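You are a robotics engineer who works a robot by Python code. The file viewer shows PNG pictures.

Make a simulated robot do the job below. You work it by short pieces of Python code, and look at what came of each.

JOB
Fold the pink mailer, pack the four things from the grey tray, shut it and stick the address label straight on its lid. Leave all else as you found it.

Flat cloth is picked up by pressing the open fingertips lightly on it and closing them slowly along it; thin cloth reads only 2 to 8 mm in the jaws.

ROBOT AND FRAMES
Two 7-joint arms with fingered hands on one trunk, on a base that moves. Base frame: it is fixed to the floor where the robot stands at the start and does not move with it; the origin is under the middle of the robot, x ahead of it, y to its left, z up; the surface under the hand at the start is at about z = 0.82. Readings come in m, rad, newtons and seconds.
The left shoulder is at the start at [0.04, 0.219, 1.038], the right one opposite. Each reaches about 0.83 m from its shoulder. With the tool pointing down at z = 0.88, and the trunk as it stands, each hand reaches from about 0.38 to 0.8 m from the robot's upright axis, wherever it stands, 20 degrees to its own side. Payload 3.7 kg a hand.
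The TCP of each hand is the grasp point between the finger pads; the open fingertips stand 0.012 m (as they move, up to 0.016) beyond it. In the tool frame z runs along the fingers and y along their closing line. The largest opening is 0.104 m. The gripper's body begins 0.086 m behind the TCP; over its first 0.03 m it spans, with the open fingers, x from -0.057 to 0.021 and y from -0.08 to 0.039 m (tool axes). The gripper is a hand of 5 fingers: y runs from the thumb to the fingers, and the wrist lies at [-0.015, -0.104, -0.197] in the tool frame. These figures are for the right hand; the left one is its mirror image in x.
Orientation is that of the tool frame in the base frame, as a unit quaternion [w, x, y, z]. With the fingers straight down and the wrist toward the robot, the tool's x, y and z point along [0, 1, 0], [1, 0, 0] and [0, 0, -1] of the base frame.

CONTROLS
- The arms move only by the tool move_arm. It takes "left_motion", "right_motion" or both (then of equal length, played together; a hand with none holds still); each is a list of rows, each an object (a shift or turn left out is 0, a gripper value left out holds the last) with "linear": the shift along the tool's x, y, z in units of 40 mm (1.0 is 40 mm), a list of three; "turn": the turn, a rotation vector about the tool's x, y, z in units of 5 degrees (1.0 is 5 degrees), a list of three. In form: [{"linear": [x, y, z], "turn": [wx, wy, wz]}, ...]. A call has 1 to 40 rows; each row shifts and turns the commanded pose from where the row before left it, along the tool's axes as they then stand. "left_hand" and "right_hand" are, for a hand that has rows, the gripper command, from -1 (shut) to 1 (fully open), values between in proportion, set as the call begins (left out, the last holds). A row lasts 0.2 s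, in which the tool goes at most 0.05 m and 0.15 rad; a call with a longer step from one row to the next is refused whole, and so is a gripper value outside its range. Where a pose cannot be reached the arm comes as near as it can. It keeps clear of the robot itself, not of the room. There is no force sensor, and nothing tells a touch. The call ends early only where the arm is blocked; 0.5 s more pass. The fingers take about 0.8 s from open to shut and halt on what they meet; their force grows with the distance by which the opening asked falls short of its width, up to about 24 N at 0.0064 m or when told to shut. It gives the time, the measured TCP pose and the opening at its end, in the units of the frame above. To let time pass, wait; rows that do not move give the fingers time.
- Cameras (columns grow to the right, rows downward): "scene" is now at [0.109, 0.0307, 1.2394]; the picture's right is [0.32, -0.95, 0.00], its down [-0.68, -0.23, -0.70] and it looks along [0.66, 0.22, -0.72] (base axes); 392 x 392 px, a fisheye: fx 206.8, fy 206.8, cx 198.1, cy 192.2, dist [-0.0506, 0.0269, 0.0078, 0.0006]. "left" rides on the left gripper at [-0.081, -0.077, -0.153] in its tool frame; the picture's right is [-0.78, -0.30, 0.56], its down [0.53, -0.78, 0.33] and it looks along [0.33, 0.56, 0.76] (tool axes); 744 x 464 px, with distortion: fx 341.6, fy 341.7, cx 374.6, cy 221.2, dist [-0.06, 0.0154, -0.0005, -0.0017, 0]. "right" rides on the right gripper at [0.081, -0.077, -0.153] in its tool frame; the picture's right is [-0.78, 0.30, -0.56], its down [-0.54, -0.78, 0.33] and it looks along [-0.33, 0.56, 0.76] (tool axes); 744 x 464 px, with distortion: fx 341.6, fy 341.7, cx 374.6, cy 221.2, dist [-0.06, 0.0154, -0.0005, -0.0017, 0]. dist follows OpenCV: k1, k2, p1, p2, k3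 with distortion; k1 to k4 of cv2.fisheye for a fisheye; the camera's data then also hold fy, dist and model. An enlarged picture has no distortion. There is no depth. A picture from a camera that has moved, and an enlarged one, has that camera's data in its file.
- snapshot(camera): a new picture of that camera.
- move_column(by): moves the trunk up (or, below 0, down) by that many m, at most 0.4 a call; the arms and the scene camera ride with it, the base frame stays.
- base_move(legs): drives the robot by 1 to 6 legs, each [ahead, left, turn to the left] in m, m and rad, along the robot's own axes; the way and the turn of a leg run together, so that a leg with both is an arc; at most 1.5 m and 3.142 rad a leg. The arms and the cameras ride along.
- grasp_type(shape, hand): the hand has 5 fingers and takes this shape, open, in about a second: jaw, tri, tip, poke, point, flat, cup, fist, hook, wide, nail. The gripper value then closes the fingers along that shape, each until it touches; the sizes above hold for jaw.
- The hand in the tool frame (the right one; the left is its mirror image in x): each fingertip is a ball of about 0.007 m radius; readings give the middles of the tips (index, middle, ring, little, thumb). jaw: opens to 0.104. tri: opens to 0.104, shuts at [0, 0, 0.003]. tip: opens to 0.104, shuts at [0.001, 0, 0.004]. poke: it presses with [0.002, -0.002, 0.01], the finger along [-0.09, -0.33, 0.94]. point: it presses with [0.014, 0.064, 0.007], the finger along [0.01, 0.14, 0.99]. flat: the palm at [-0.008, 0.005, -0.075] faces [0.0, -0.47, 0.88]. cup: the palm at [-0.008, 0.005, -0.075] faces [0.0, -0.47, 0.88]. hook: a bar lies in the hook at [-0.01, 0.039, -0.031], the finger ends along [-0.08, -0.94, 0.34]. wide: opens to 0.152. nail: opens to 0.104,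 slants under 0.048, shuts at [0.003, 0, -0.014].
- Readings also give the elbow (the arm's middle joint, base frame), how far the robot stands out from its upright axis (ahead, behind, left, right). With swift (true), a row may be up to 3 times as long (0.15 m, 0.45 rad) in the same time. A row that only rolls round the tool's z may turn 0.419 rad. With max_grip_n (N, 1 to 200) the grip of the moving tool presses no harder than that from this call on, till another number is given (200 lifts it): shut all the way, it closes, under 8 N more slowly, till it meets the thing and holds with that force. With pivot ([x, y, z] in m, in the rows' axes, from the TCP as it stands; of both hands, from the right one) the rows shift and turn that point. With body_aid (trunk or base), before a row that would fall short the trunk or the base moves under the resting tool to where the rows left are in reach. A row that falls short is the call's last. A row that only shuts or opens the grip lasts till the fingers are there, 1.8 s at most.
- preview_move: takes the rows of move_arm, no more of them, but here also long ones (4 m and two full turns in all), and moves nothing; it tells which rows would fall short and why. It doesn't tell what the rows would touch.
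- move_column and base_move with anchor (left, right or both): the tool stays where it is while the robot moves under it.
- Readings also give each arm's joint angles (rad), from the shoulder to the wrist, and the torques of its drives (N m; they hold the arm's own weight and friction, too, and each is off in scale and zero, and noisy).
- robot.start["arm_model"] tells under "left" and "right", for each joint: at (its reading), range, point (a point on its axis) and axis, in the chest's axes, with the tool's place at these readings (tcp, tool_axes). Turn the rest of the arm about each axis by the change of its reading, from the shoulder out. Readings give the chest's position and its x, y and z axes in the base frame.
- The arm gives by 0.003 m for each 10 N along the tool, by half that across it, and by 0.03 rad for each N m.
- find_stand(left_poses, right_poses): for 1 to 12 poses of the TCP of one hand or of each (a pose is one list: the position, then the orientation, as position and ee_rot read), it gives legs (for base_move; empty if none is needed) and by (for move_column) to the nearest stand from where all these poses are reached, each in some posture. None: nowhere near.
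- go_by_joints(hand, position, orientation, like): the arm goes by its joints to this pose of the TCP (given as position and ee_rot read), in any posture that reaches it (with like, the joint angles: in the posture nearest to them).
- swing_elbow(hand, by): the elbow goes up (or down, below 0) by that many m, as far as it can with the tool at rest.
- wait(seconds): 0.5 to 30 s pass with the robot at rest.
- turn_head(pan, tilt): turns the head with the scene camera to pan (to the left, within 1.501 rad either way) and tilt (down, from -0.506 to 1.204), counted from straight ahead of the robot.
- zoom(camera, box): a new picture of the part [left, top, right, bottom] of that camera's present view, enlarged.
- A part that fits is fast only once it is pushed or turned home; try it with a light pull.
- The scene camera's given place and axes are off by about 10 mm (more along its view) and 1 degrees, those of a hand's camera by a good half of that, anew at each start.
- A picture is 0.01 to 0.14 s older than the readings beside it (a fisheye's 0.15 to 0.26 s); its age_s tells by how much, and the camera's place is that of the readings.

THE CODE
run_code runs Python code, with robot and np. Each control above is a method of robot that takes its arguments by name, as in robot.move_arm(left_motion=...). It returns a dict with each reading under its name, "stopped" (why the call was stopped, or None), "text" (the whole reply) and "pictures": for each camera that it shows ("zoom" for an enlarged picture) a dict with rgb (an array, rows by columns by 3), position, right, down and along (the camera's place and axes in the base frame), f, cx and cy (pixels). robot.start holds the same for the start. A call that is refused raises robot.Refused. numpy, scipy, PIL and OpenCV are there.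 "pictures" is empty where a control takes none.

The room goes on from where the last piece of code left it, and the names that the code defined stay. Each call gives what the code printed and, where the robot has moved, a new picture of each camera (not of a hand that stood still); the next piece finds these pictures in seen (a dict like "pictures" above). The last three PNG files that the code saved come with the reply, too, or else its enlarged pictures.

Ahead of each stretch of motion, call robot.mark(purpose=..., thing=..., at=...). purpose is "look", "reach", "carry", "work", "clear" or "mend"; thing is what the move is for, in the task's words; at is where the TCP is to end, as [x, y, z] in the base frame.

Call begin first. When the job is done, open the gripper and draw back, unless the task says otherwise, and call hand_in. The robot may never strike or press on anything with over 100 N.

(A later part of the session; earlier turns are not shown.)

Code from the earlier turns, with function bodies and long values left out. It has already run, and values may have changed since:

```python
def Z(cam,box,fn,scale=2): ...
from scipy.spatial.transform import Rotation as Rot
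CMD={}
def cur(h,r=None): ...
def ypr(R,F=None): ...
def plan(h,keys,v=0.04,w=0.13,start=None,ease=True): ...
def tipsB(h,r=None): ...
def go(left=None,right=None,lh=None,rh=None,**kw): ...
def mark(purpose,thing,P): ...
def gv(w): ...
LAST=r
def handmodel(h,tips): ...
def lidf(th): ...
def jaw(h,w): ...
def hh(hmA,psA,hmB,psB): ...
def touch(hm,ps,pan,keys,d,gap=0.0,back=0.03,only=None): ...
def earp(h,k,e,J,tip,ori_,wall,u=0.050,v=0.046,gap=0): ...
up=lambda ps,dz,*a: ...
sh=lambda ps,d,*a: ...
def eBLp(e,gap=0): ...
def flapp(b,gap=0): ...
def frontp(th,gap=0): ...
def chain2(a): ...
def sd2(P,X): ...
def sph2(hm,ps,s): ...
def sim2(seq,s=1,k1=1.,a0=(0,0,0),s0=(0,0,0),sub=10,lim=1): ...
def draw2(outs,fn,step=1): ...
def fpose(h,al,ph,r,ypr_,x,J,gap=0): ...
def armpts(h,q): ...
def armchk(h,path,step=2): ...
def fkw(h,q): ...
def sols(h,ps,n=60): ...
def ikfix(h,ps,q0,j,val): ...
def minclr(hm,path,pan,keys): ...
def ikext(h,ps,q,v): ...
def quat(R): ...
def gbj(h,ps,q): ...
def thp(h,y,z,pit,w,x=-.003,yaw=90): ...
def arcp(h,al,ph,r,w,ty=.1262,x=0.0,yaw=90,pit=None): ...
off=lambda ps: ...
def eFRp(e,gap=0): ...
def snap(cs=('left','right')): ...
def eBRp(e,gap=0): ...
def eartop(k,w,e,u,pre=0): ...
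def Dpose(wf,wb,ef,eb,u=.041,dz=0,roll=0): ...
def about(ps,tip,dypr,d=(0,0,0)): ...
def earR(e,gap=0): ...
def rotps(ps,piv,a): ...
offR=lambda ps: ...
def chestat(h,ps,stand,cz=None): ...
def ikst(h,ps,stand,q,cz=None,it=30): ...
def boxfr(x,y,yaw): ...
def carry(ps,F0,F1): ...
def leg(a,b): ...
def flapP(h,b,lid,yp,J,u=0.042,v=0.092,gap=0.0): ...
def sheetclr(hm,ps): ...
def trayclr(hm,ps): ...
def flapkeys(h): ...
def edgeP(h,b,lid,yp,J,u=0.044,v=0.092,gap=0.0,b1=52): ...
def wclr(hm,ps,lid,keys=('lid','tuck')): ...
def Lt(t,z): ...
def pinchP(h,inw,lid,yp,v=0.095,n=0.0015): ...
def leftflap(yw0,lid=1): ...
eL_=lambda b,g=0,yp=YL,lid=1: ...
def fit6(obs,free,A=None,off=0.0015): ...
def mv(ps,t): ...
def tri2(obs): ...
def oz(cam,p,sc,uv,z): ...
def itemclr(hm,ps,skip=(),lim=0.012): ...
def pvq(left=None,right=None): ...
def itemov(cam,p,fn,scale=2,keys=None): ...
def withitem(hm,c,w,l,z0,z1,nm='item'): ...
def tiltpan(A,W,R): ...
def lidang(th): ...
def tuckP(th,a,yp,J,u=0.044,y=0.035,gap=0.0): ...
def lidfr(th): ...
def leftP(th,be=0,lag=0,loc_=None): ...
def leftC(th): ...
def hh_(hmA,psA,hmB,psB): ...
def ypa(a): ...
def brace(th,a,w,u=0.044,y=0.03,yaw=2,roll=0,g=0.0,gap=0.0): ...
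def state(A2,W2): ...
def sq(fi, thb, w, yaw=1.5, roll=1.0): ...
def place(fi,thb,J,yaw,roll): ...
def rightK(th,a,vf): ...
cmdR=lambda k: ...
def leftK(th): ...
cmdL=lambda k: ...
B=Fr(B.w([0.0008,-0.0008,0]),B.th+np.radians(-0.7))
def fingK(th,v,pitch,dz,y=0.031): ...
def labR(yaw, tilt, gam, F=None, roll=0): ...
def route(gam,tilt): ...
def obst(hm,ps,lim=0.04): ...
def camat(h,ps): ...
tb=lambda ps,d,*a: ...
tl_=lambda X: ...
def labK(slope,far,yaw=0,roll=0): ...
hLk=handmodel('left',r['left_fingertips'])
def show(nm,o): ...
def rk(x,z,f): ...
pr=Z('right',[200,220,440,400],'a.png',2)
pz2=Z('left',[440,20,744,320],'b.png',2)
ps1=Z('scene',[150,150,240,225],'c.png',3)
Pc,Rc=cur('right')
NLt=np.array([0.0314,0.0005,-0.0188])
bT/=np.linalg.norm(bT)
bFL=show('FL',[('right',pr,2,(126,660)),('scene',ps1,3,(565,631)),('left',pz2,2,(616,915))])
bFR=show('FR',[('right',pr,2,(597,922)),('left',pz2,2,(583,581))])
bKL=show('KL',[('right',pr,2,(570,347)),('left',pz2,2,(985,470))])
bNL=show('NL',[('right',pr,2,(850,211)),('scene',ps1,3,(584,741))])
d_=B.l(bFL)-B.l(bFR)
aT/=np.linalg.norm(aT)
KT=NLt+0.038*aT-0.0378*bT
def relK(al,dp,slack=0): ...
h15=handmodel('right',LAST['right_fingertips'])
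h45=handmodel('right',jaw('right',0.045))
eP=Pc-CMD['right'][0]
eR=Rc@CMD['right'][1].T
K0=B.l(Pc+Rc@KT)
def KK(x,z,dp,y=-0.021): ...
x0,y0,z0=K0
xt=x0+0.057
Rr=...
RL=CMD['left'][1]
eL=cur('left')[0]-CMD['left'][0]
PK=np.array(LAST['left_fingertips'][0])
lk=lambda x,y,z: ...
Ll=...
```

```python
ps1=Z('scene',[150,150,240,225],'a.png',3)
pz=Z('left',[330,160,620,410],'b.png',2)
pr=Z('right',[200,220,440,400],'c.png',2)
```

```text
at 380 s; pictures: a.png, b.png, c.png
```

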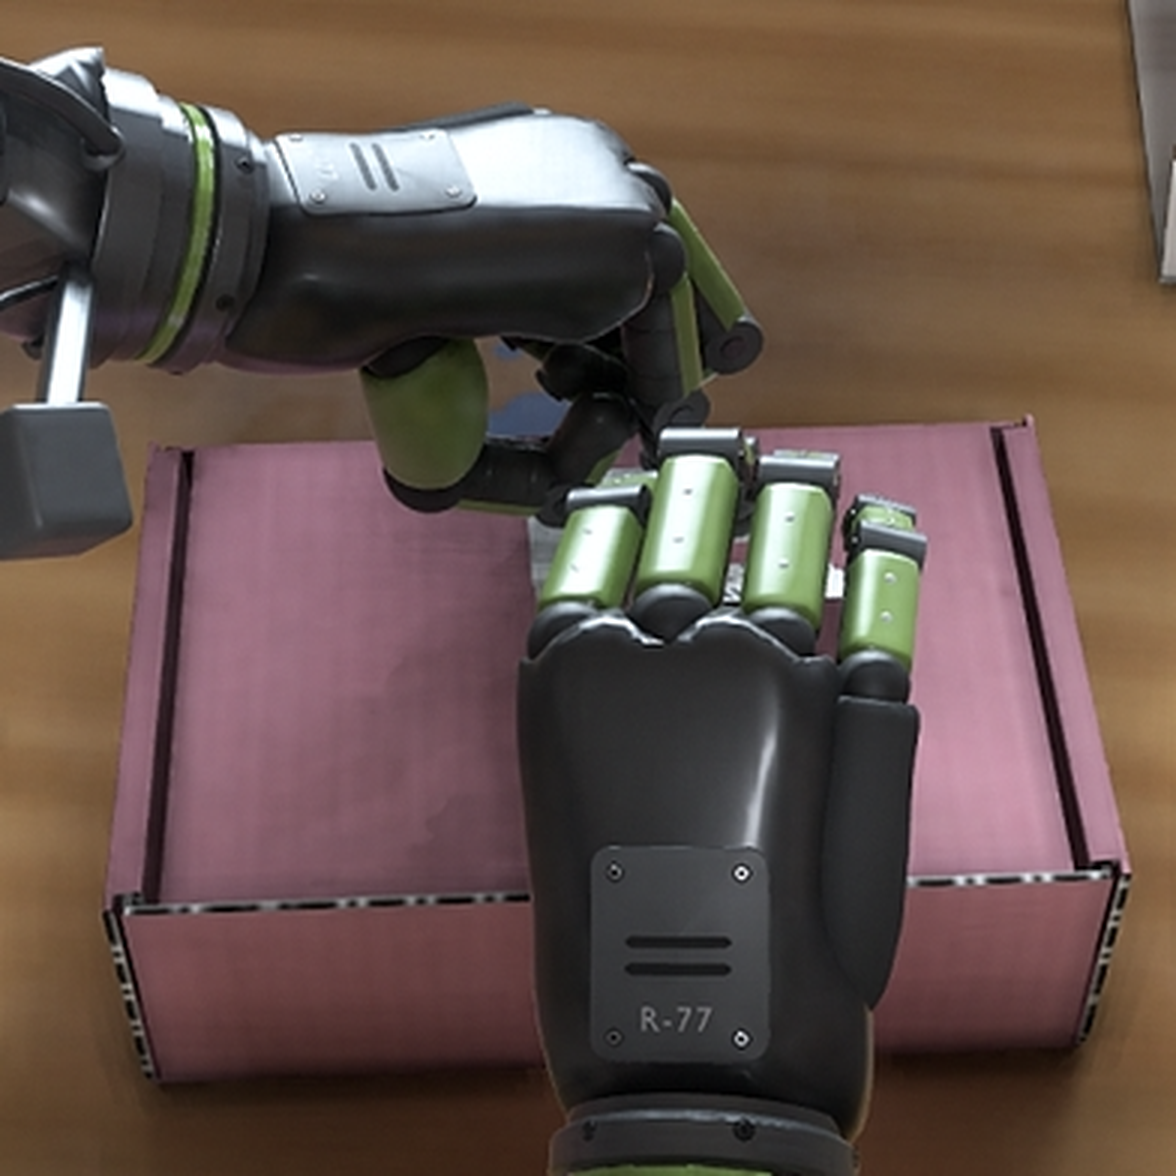

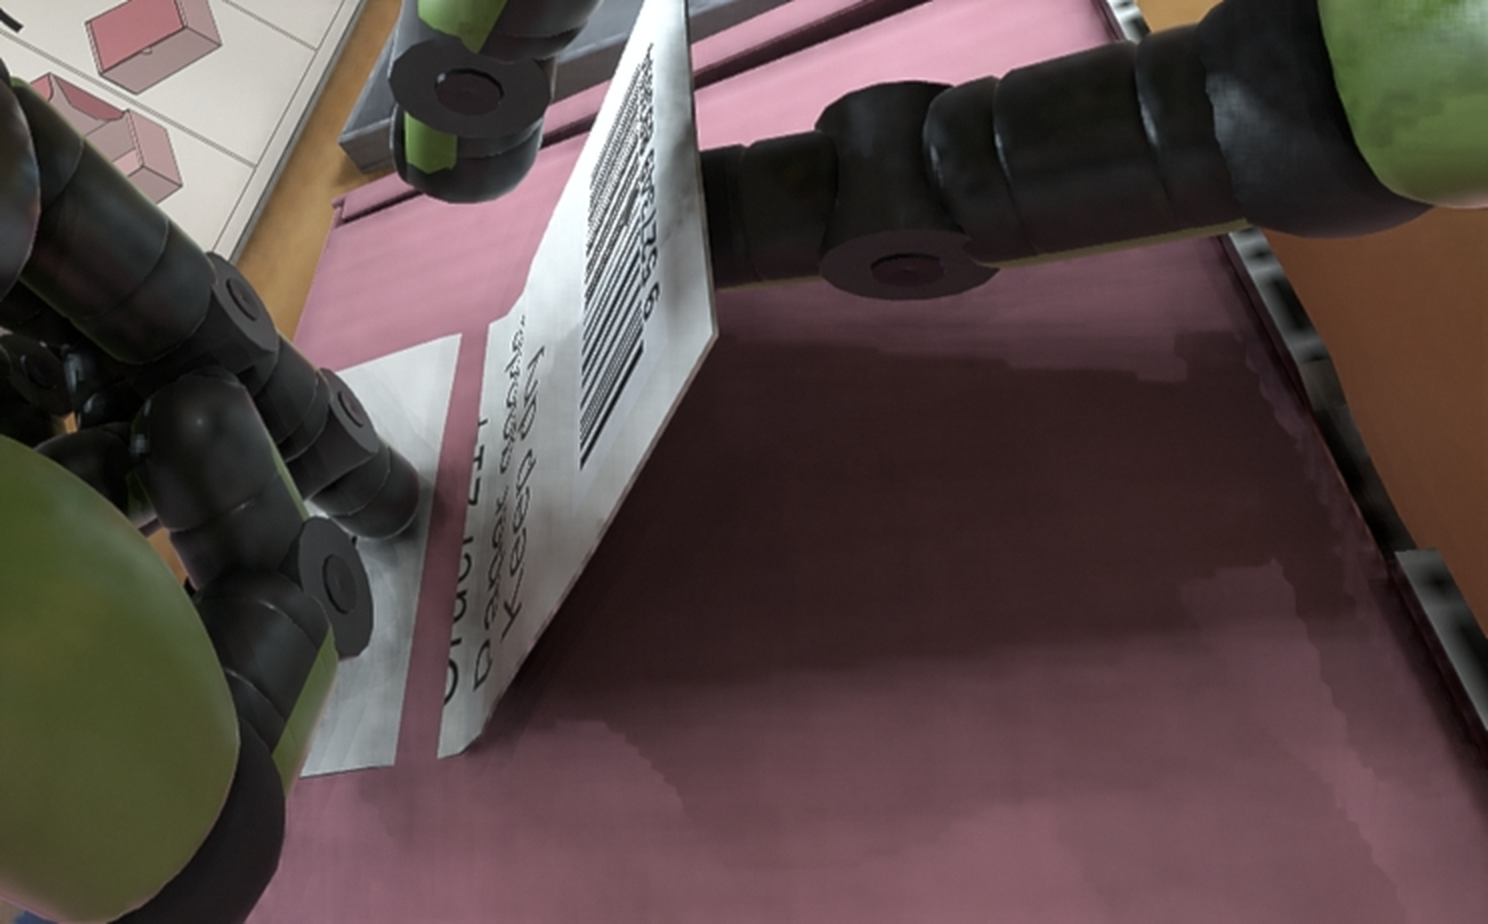

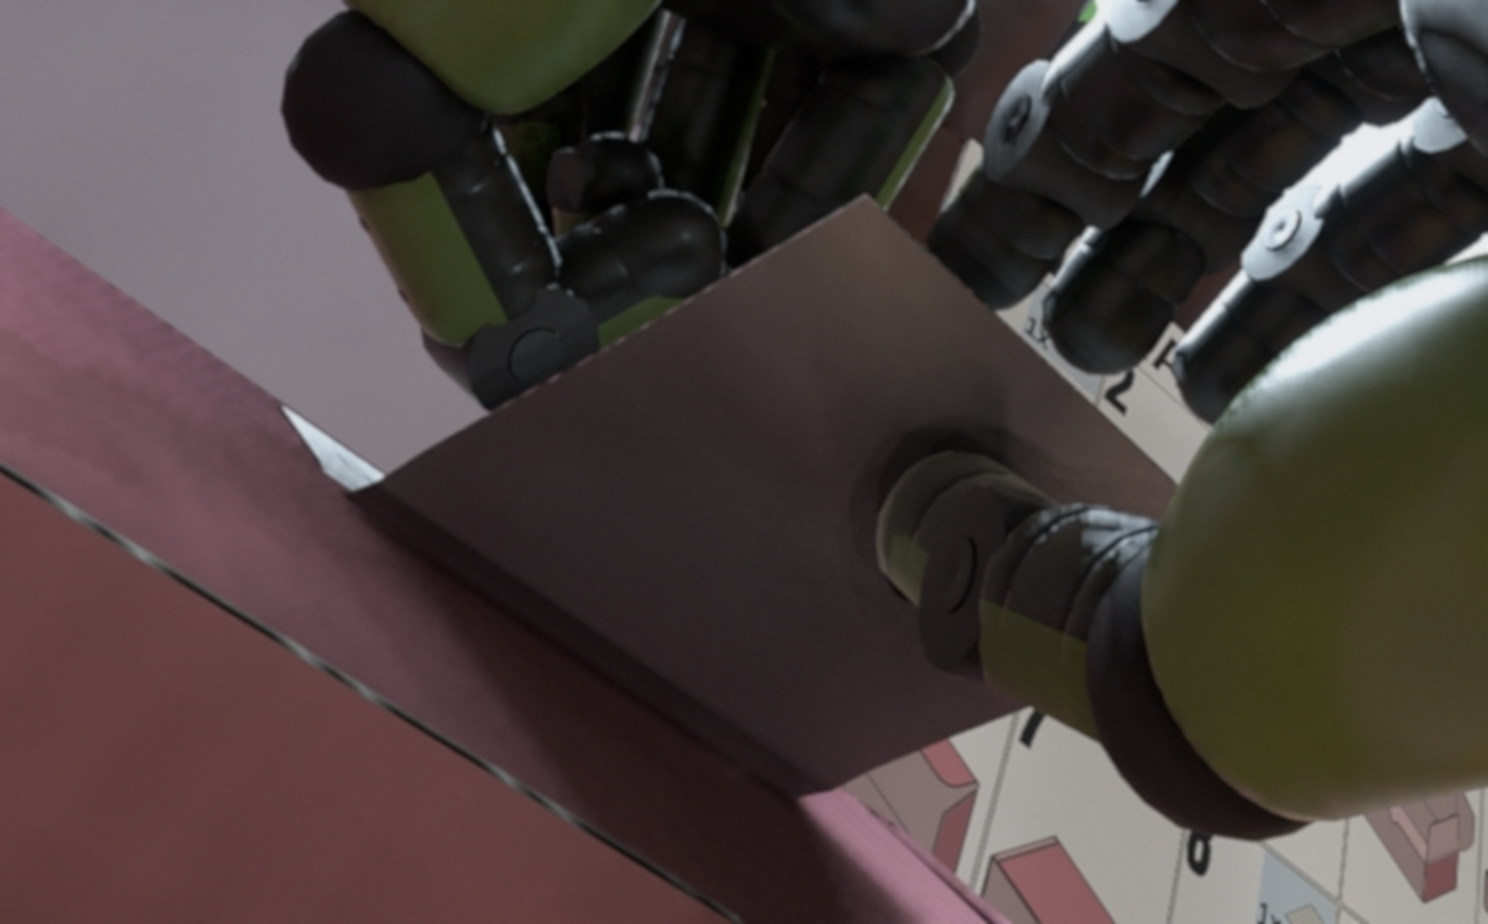

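```python
for nm,cam,p,sc,uvs in [('left edge','scene',ps1,3,[(532,585),(529,520)]),('right edge L','left',pz,2,[(461,333),(340,372)]),('left edge L','left',pz,2,[(393,765),(303,775)]),('band','left',pz,2,[(393,765),(461,333)]),('band2','left',pz,2,[(438,758),(489,324)]),('lid back L','left',pz,2,[(296,335),(335,228)])]:
    a_,b_=[B.l(oz(cam,p,sc,uv,0.8955)) for uv in uvs];d_=b_-a_;print(nm,a_.round(4),b_.round(4),'%.1f'%np.degrees(np.arctan2(d_[1],d_[0])))
Pc,Rc=cur('right')
cNL=show('NL',[('right',pr,2,(866,194)),('left',pz,2,(718,332))])
cH=show('hinge L',[('right',pr,2,(350,492)),('left',pz,2,(470,748))])
print(np.linalg.norm(cNL-cH))
```

```text
left edge [0.0192 0.0182 0.8955] [0.0418 0.0184 0.8955] 0.5
right edge L [ 0.0308 -0.0582  0.8955] [ 0.0571 -0.0589  0.8955] -1.4
left edge L [0.0291 0.0178 0.8955] [0.0436 0.0175 0.8955] -1.3
band [0.0291 0.0178 0.8955] [ 0.0308 -0.0582  0.8955] -88.8
band2 [0.0225 0.0177 0.8955] [ 0.0252 -0.0581  0.8955] -88.0
lid back L [ 0.0721 -0.0744  0.8955] [ 0.0707 -0.1064  0.8955] -92.5
NL [-0.0379  0.017   0.9487] tool [ 0.0313  0.0026 -0.0189] 0.0006
hinge L [0.0162 0.0184 0.8979] tool [ 0.0496 -0.028   0.0462] 0.0001
0.07419881184553669
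at 380 s; pictures: none, as the robot has not moved
```

```python
cl=CMD['left'];cr=CMD['right']
Ll=[up(cl,-0.003),up(cl,-0.006),up(cl,-0.006),up(cl,-0.006)]
mark('work','address label',Ll[-1][0])
r=go(left=Ll,right=[cr]*4,rh=gv(0.045))
print(tipsB('left')[0],tipsB('right')[[0,4]])
```

```text
t 381.5 stopped None
  left [ 0.0384 -0.0188  0.9031] [-73.   26.7  -6.1] w 0.0002 poke err mm [-2.4  0.8  8.1] rot [-0.6 -0.1 -0.2] 
    q [1.068, 0.445, -1.223, 1.178, -1.08, 0.731, 2.119] tq [10.86, 2.81, 2.81, 0.69, -0.91, -0.63, -0.36]
  right [-0.026  -0.0162  0.9454] [ 17.5  70.5 -28.4] w 0.0501 jaw err mm [0.  3.2 0.7] rot [-0.1 -0.2  0.3] 
    q [0.705, 0.295, -1.574, 1.695, -1.204, -1.571, 1.541] tq [11.6, -2.16, 5.72, 4.7, -1.14, -0.01, 0.14]
[ 0.0362 -0.0214  0.9009] [[-0.0122 -0.0083  0.9704]
 [-0.0344 -0.0201  0.9106]]
at 382 s; pictures: scene, right
```

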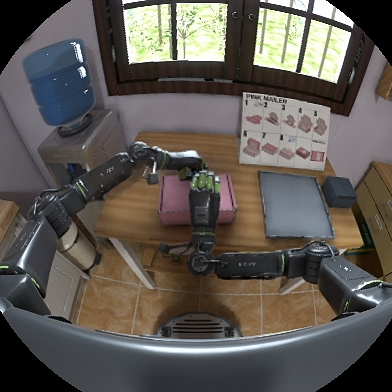

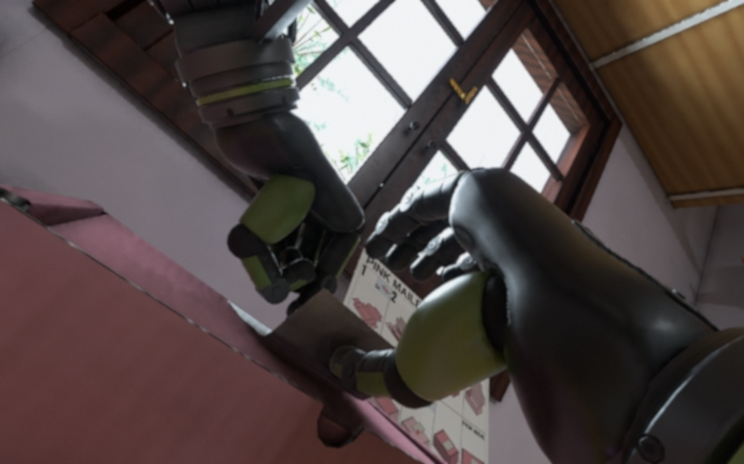

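```python
pz=Z('left',[330,160,620,410],'b.png',2)
pr=Z('right',[200,220,440,400],'c.png',2)
```

```text
at 382 s; pictures: b.png, c.png
```

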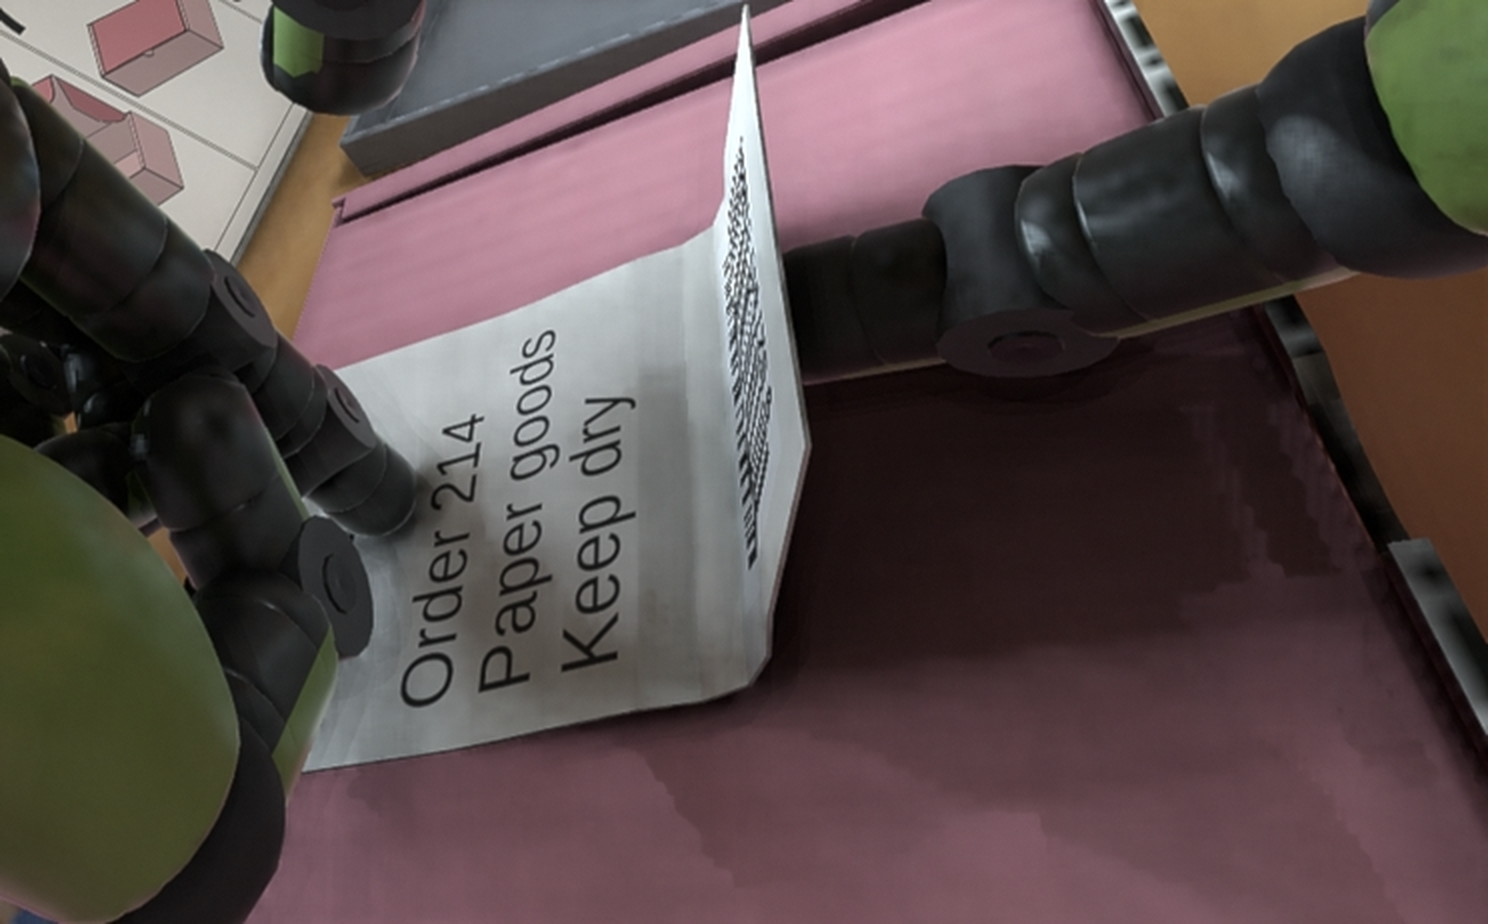

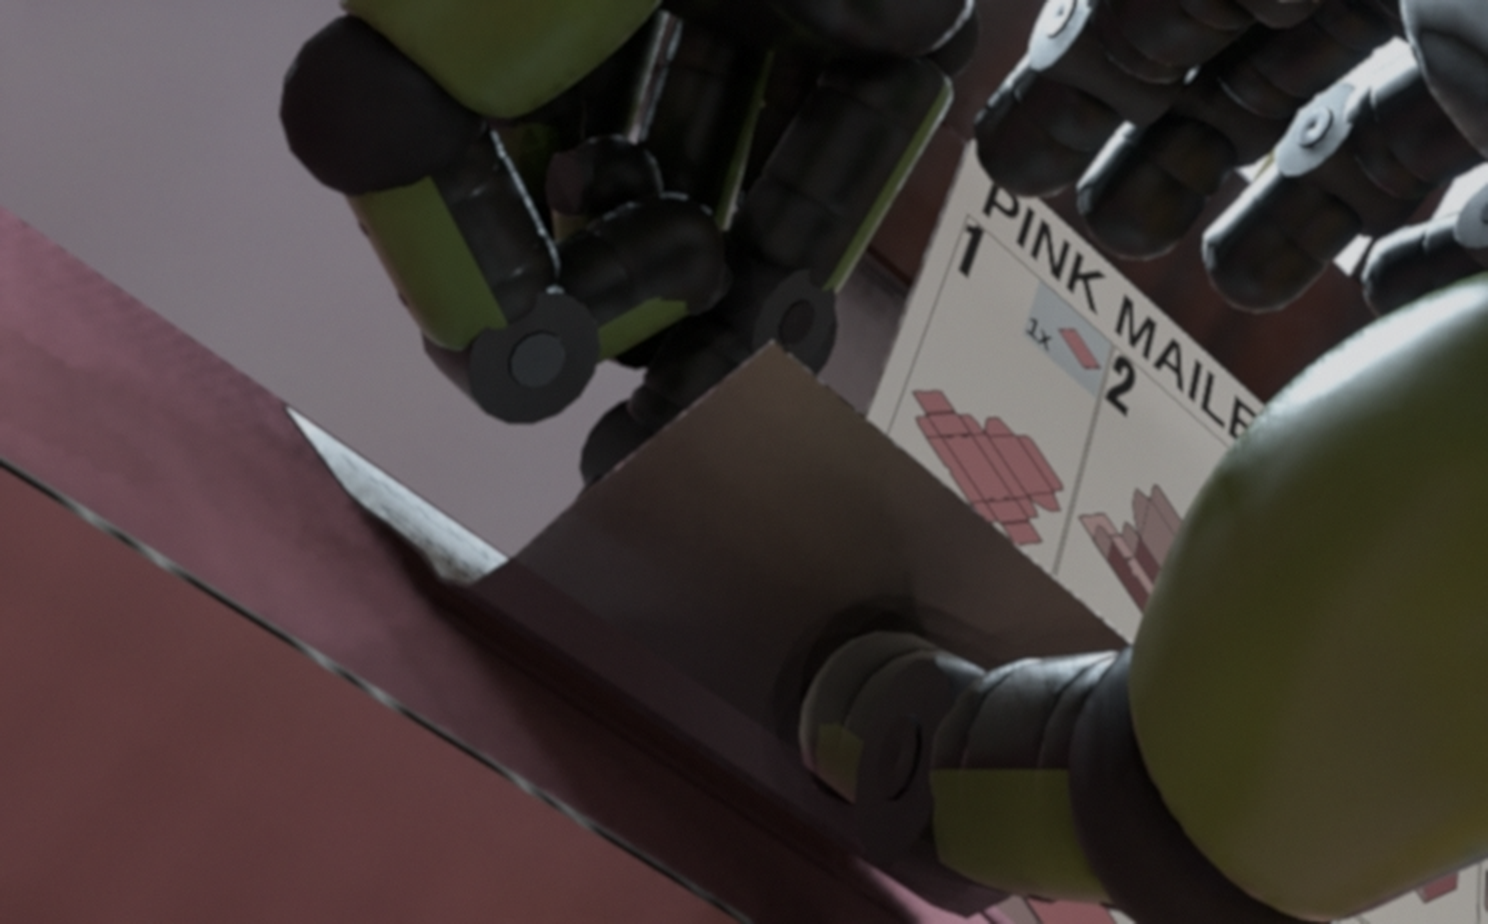

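```python
cl=CMD['left'];cr=CMD['right'];h50=handmodel('right',LAST['right_fingertips'])
Rr=[sh(cr,(-0.002,0,0.001)),sh(cr,(-0.005,-0.001,0.002)),sh(cr,(-0.008,-0.0015,0.002)),sh(cr,(-0.011,-0.0015,0.002)),sh(cr,(-0.014,-0.0015,0.002))]
Ll=[up(cl,-0.002)]*5
print([obst(h50,k,0.02) for k in Rr[::2]])
mark('clear','address label',sh(cr,(-0.08,0,0.02))[0])
r=go(left=Ll,right=Rr)
print(tipsB('left')[0],tipsB('right')[[0,4]],LAST['right_fingertips'][4])
```

```text
[' thumbM/box:2', ' thumbM/box:3', ' thumbM/box:3']
t 383.7 stopped None
  left [ 0.0383 -0.0183  0.904 ] [-72.9  26.8  -6. ] w 0.0002 poke err mm [-2.5  1.2 11. ] rot [-0.8 -0.2 -0.2] 
    q [1.066, 0.442, -1.22, 1.171, -1.077, 0.733, 2.114] tq [9.49, 2.6, 1.5, 0.33, -1.2, -0.51, -0.45]
  right [-0.0399 -0.0202  0.9468] [ 17.3  70.4 -28.3] w 0.0457 jaw err mm [0.1 0.7 0.1] rot [-0.1 -0.1  0.2] 
    q [0.686, 0.311, -1.58, 1.744, -1.218, -1.588, 1.515] tq [10.97, -1.07, 5.42, 5.07, -0.86, 0.16, 0.14]
[ 0.0361 -0.021   0.9018] [[-0.026  -0.0123  0.9717]
 [-0.0472 -0.024   0.9178]] [-0.0003, -0.0301, 0.0025]
at 384 s; pictures: scene, right
```

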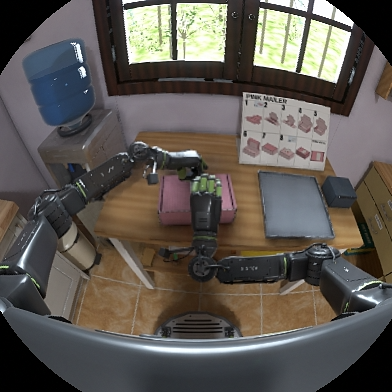

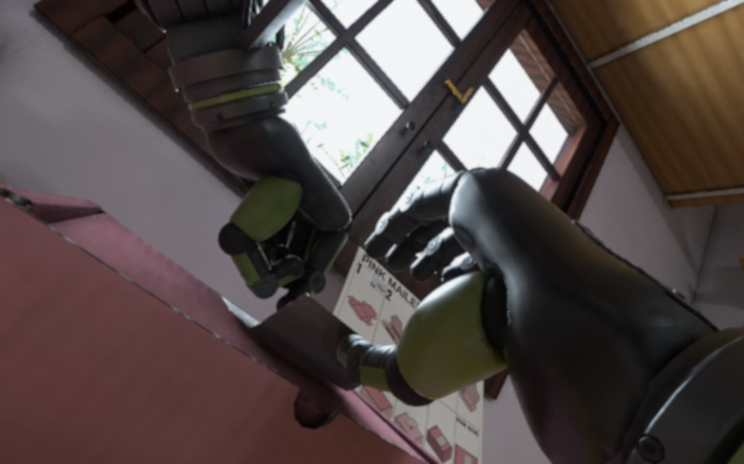

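```python
pz=Z('left',[330,160,620,410],'b.png',2)
pr=Z('right',[200,220,440,400],'c.png',2)
ps1=Z('scene',[150,150,240,225],'a.png',3)
```

```text
at 384 s; pictures: b.png, c.png, a.png
```

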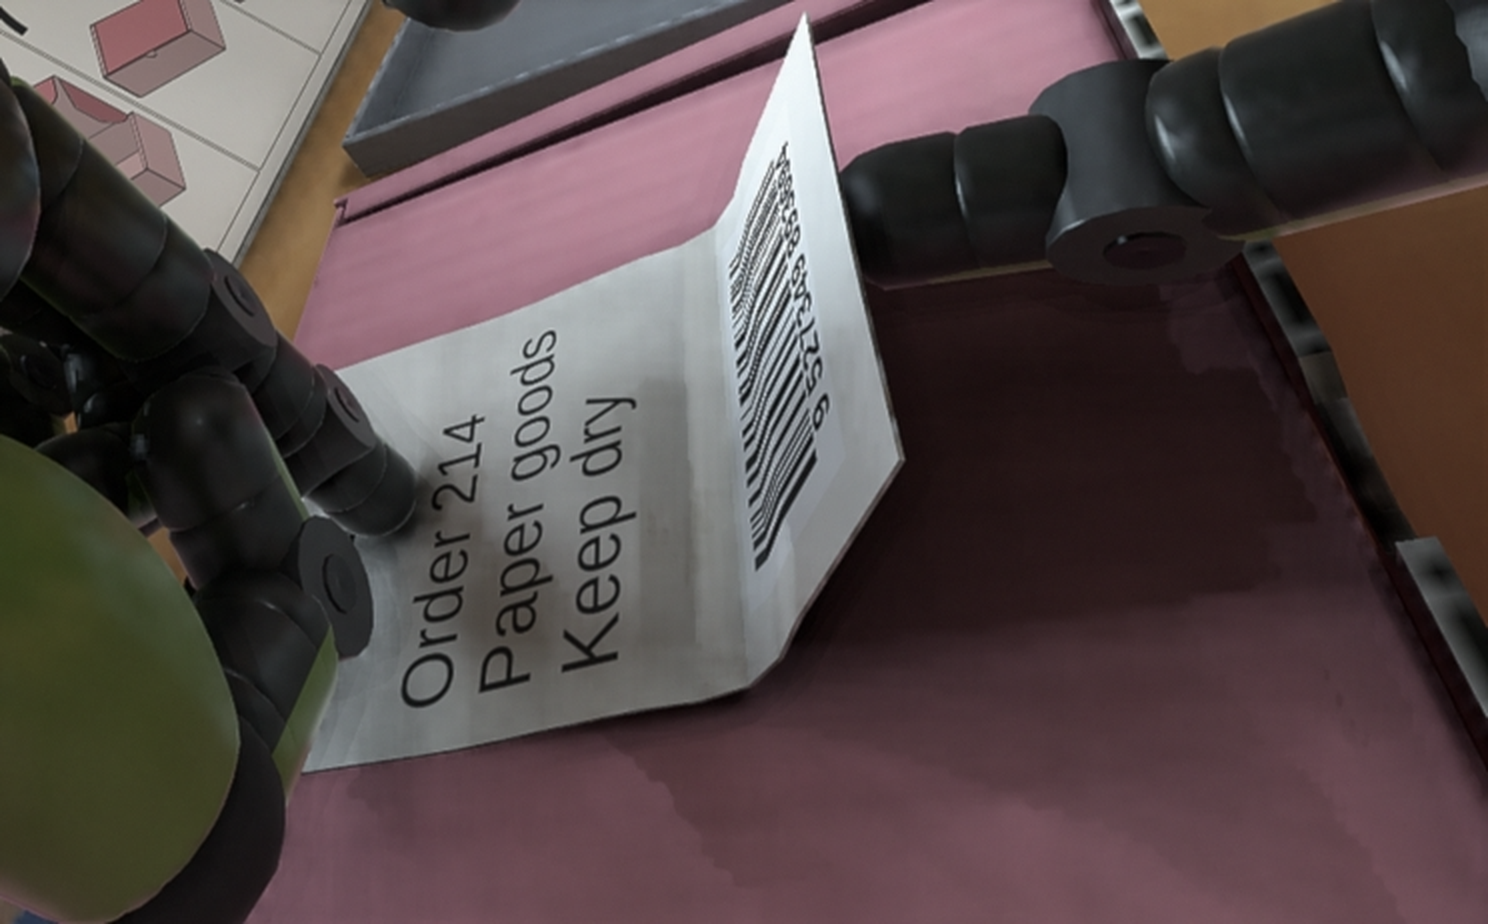

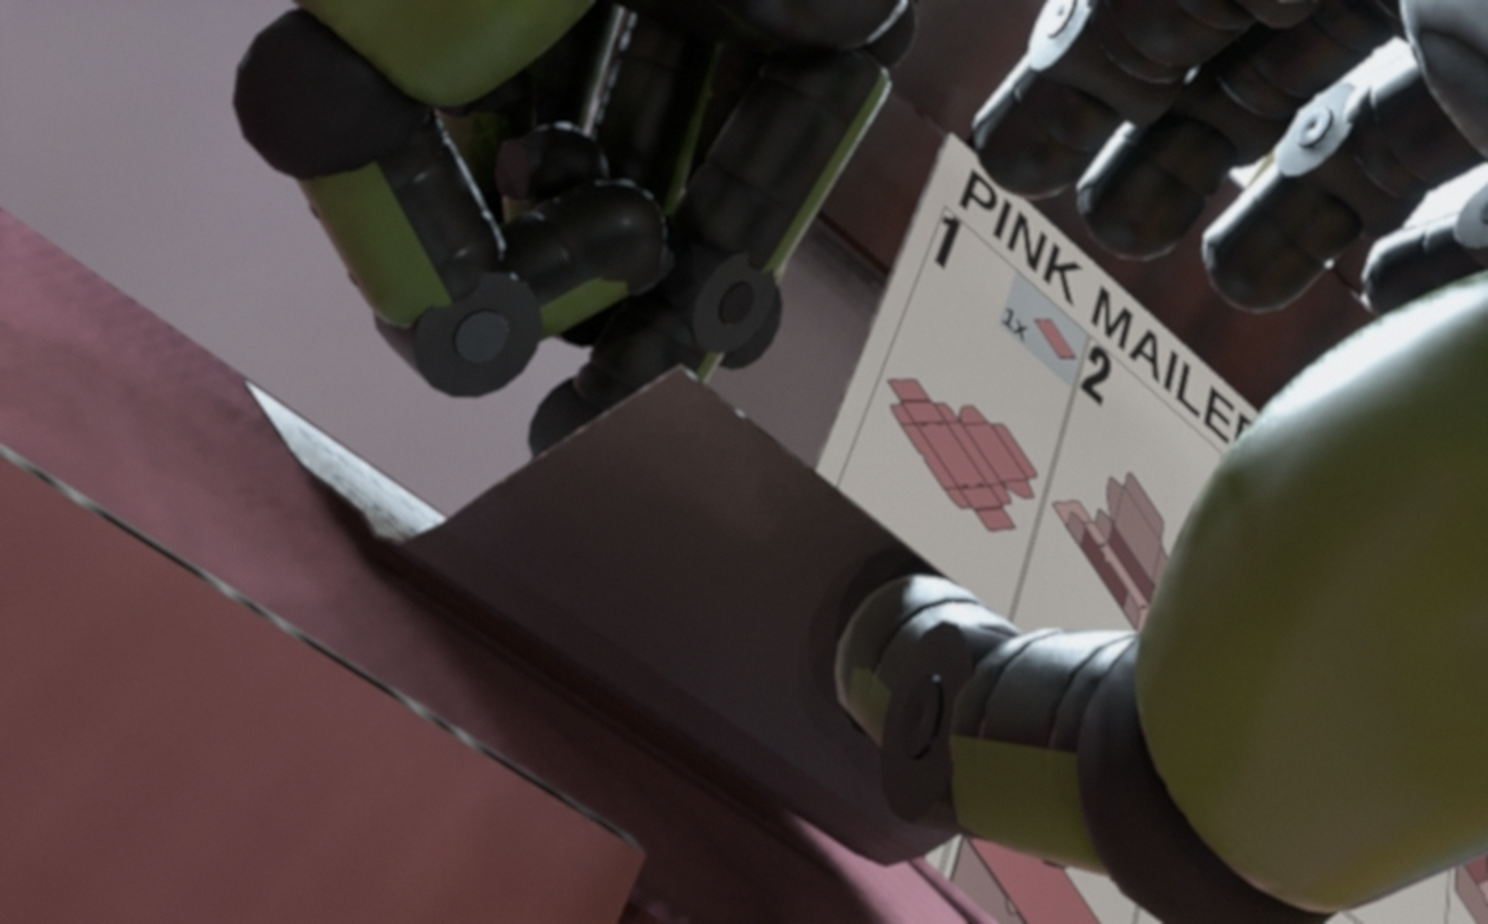

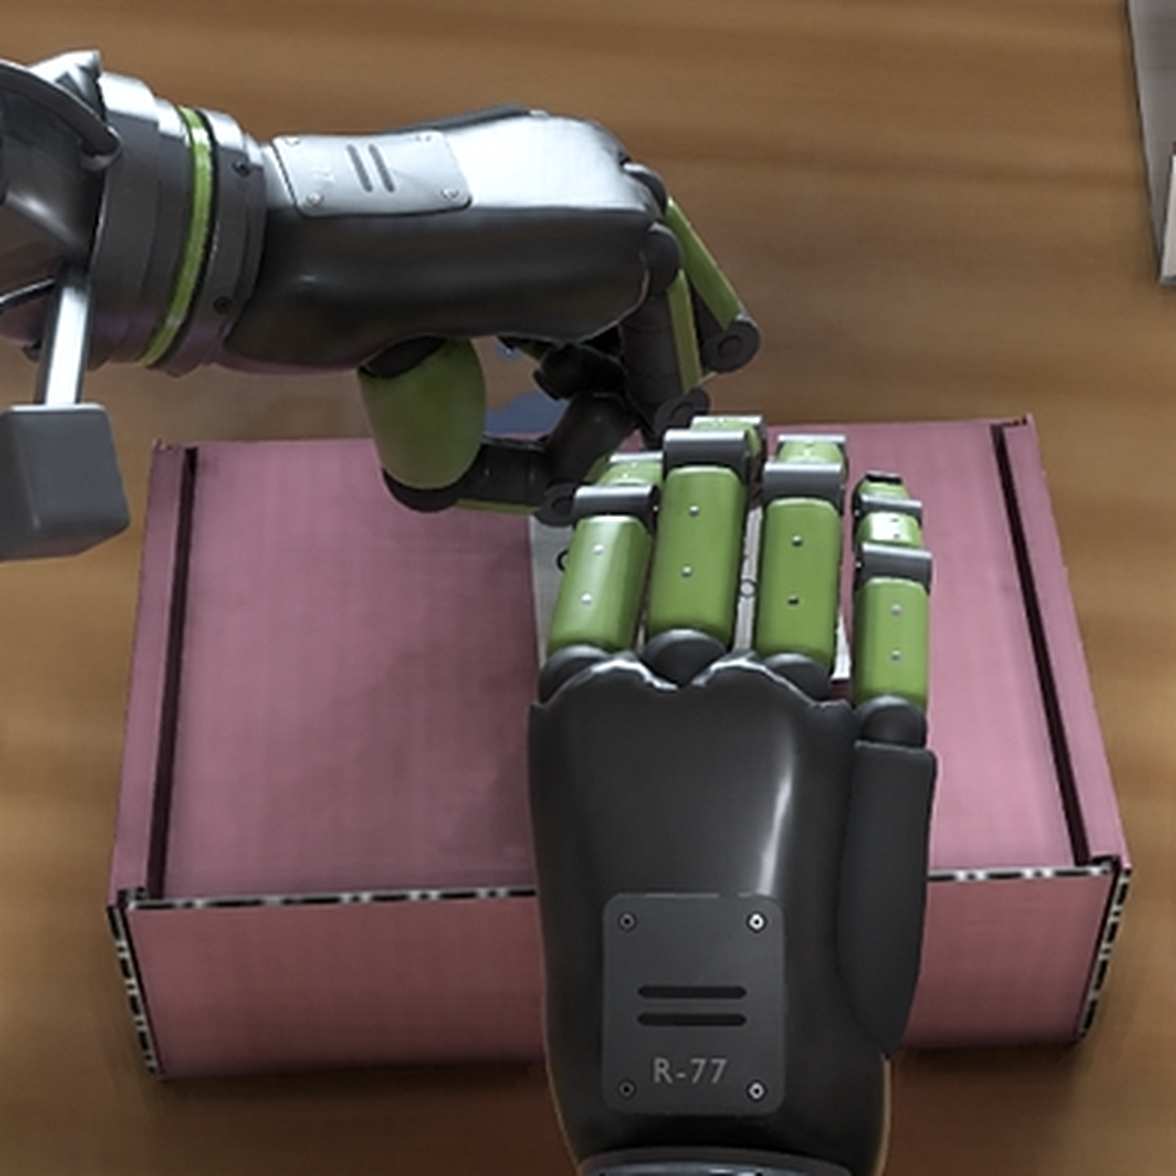

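```python
cr=CMD['right']
kend=(B.w([-0.125,-0.18,0.98]),cr[1])
Rr=plan('right',[sh(cr,(-0.018,0,0.002),0.009),sh(cr,(-0.05,-0.012,0.012),0.02),kend+(0.035,)])
n=len(Rr);print(n)
Ll=[CMD['left']]*3+[lk(0.036,-0.021,0.901),lk(0.03,-0.021,0.913),lk(0.014,-0.021,0.916),lk(0.001,-0.02,0.912),lk(-0.002,-0.02,0.903),lk(-0.002,-0.02,0.897),lk(-0.002,-0.02,0.8935),lk(-0.002,-0.02,0.8935)]
m=max(n,len(Ll));Rr+=[Rr[-1]]*(m-n);Ll+=[Ll[-1]]*(m-len(Ll))
h45=handmodel('right',LAST['right_fingertips'])
for a_,b_ in zip(Ll,Rr): print(B.l(b_[0]).round(3),hh_(h45,b_,hLk,a_),obst(h45,b_,0.03))
print(pvq(left=Ll,right=Rr))
```

```text
10
[-0.042 -0.021  0.947] index/palm 45  thumbM/box:6
[-0.051 -0.021  0.948] index/palm 53  thumbM/box:7
[-0.062 -0.021  0.949] index/palm 64  thumbM/box:13
[-0.08  -0.027  0.955] index/palm 82  thumb/box:24
[-0.093 -0.036  0.96 ] index/palm 92 
[-0.104 -0.054  0.965] index/palm 92 
[-0.113 -0.08   0.969] index/indexP 101 
[-0.12  -0.115  0.974] index/indexP 127 
[-0.124 -0.157  0.978] index/indexP 162 
[-0.125 -0.18   0.98 ] index/indexP 181 
[-0.125 -0.18   0.98 ] index/indexP 181 
every row is in reach
at 384 s; pictures: scene
```

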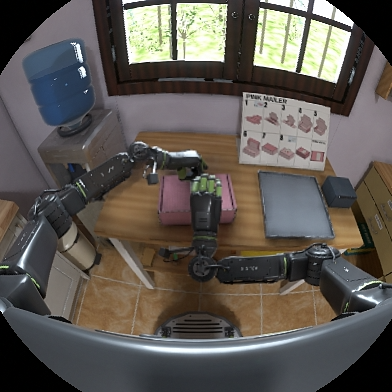

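```python
Ll=[Ll[0]]+Ll;Rr=Rr+[Rr[-1]]
mark('work','address label',Ll[-1][0])
r=go(left=Ll,right=Rr)
print(tipsB('left')[0])
```

```text
t 387.1 stopped None
  left [-0.0004 -0.0188  0.9012] [-72.9  26.5  -6. ] w 0.0002 poke err mm [-2.2 -0.2  5.7] rot [-0.5 -0.1 -0.1] 
    q [1.051, 0.546, -1.286, 1.398, -1.145, 0.62, 2.246] tq [11.07, 3.1, 4.0, 1.37, -0.34, -0.21, -0.32]
  right [-0.1244 -0.1789  0.9819] [ 17.1  70.4 -28. ] w 0.0457 jaw err mm [0.6 1.1 1.9] rot [ 0.  -0.   0.3] 
    q [0.651, 0.892, -1.681, 2.258, -1.321, -1.646, 1.599] tq [7.06, 3.45, 4.8, 4.67, -0.8, 0.02, 0.21]
[-0.0022 -0.0204  0.8992]
at 387 s; pictures: scene, right, left
```

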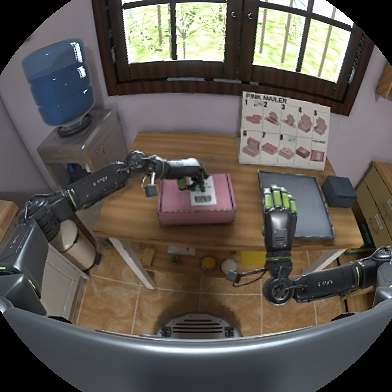

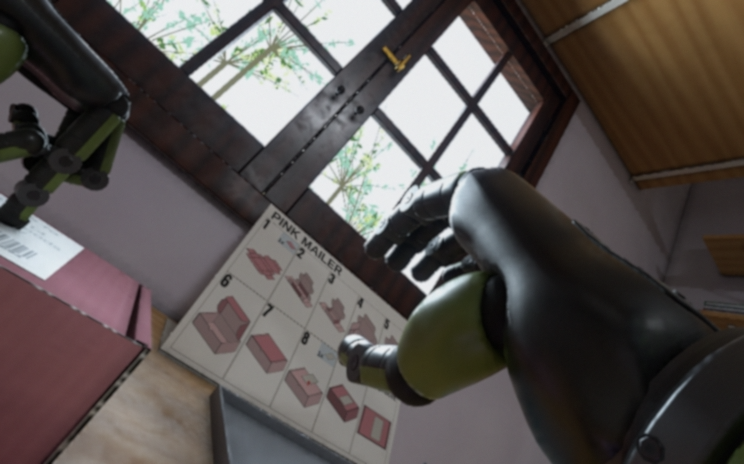

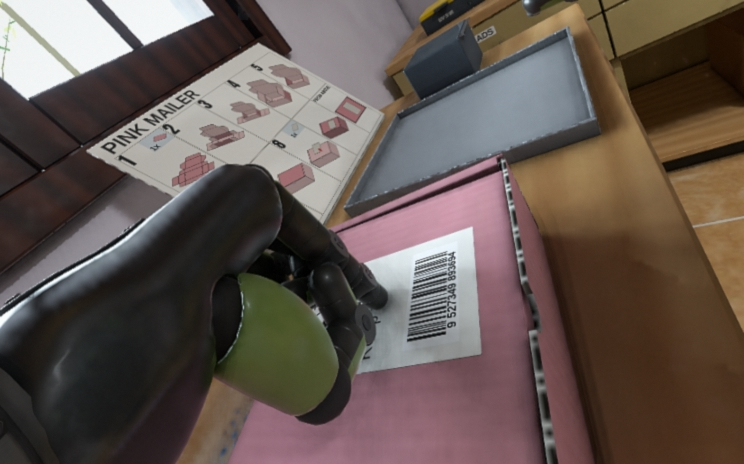

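```python
pz=Z('left',[300,160,590,410],'b.png',2)
ps1=Z('scene',[150,150,240,225],'a.png',3)
```

```text
at 387 s; pictures: b.png, a.png
```

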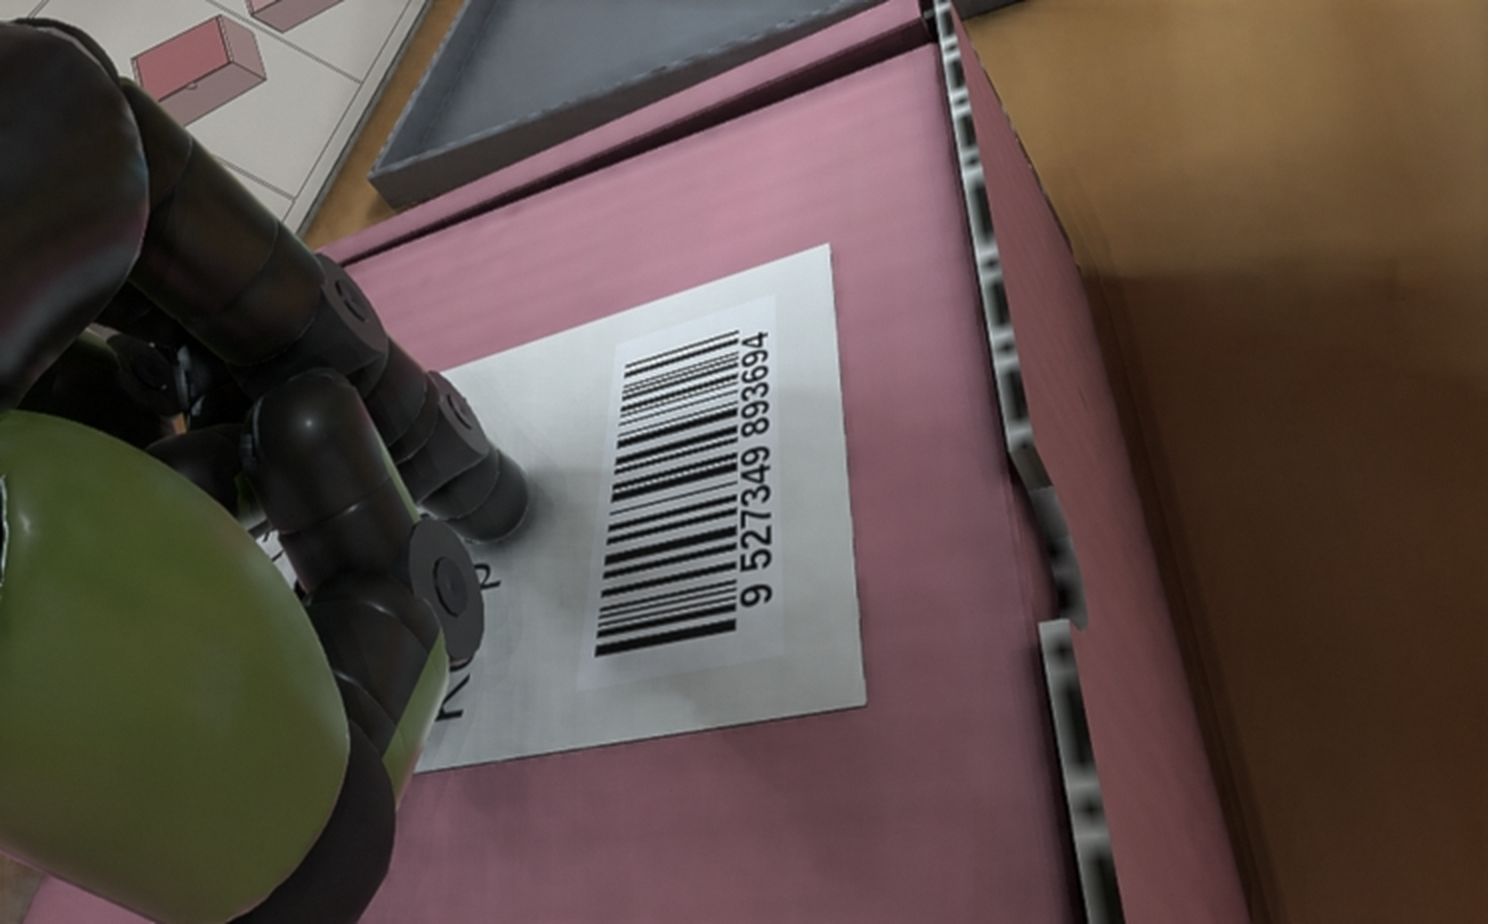

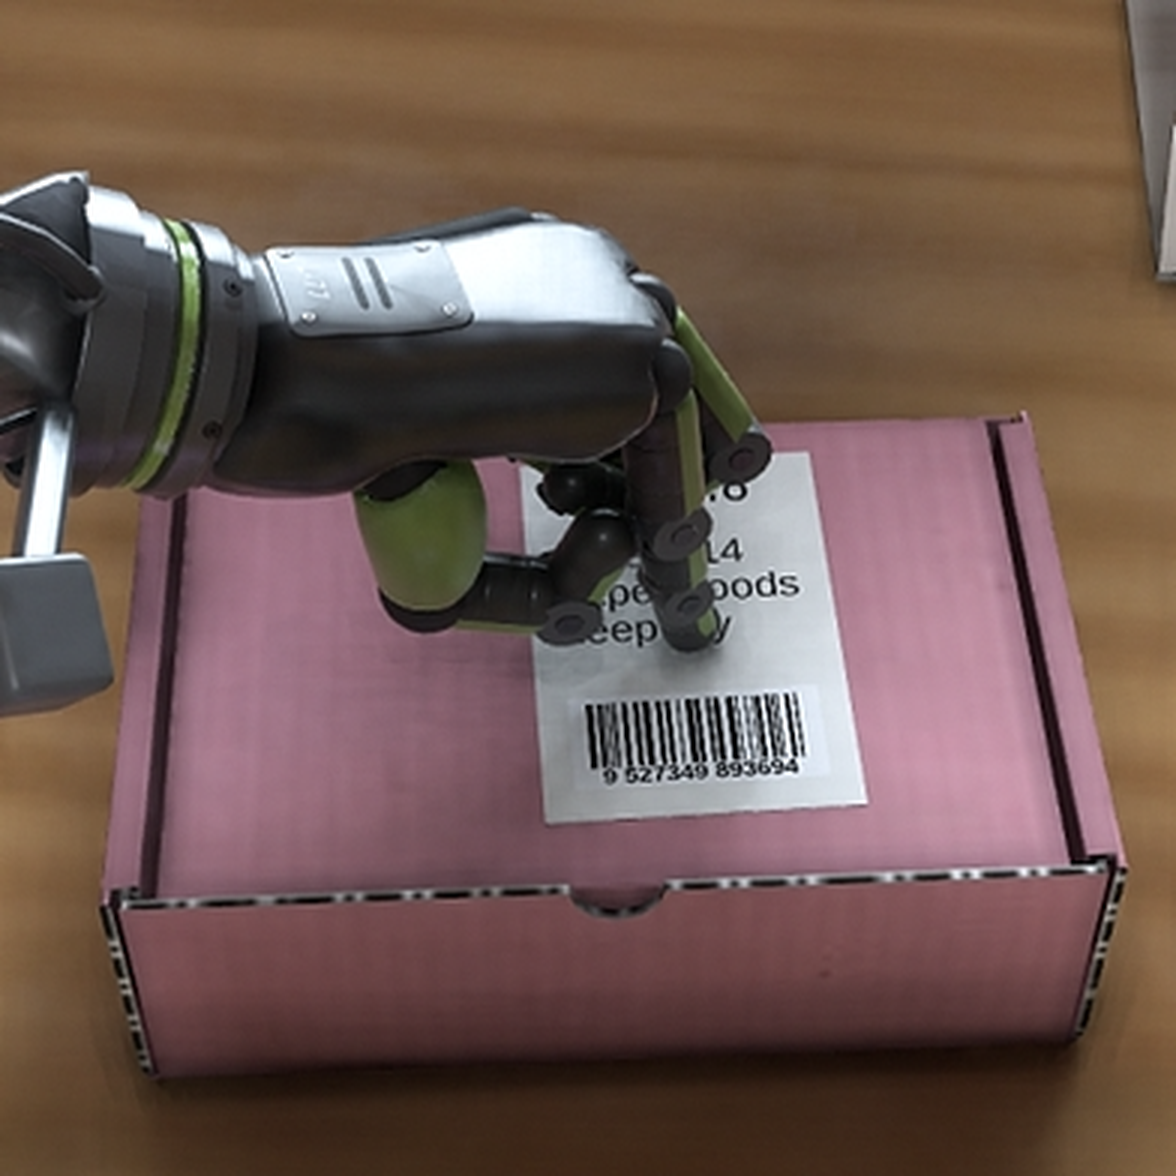

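```python
Ll=[lk(-0.002,-0.02,0.891),lk(-0.002,-0.02,0.891),lk(-0.003,-0.02,0.899),lk(-0.008,-0.02,0.91),lk(-0.022,-0.02,0.913),lk(-0.035,-0.02,0.909),lk(-0.038,-0.02,0.901),lk(-0.038,-0.02,0.894),lk(-0.038,-0.02,0.8895),lk(-0.038,-0.02,0.8895)]
print(pvq(left=Ll),hh_(h45,cur('right'),hLk,Ll[-1]))
mark('work','address label',Ll[-1][0])
r=go(left=Ll)
print(tipsB('left')[0])
```

```text
every row is in reach index/indexP 164
t 389.2 stopped None
  left [-0.0355 -0.0184  0.8998] [-72.8  26.7  -5.6] w 0.0002 poke err mm [-1.3  0.1  8.3] rot [-0.6 -0.5  0.1] 
    q [1.047, 0.625, -1.353, 1.571, -1.225, 0.515, 2.363] tq [7.77, 2.51, 2.16, 0.92, -0.51, 0.5, -0.34]
[-0.0362 -0.0212  0.8974]
at 389 s; pictures: scene, left
```

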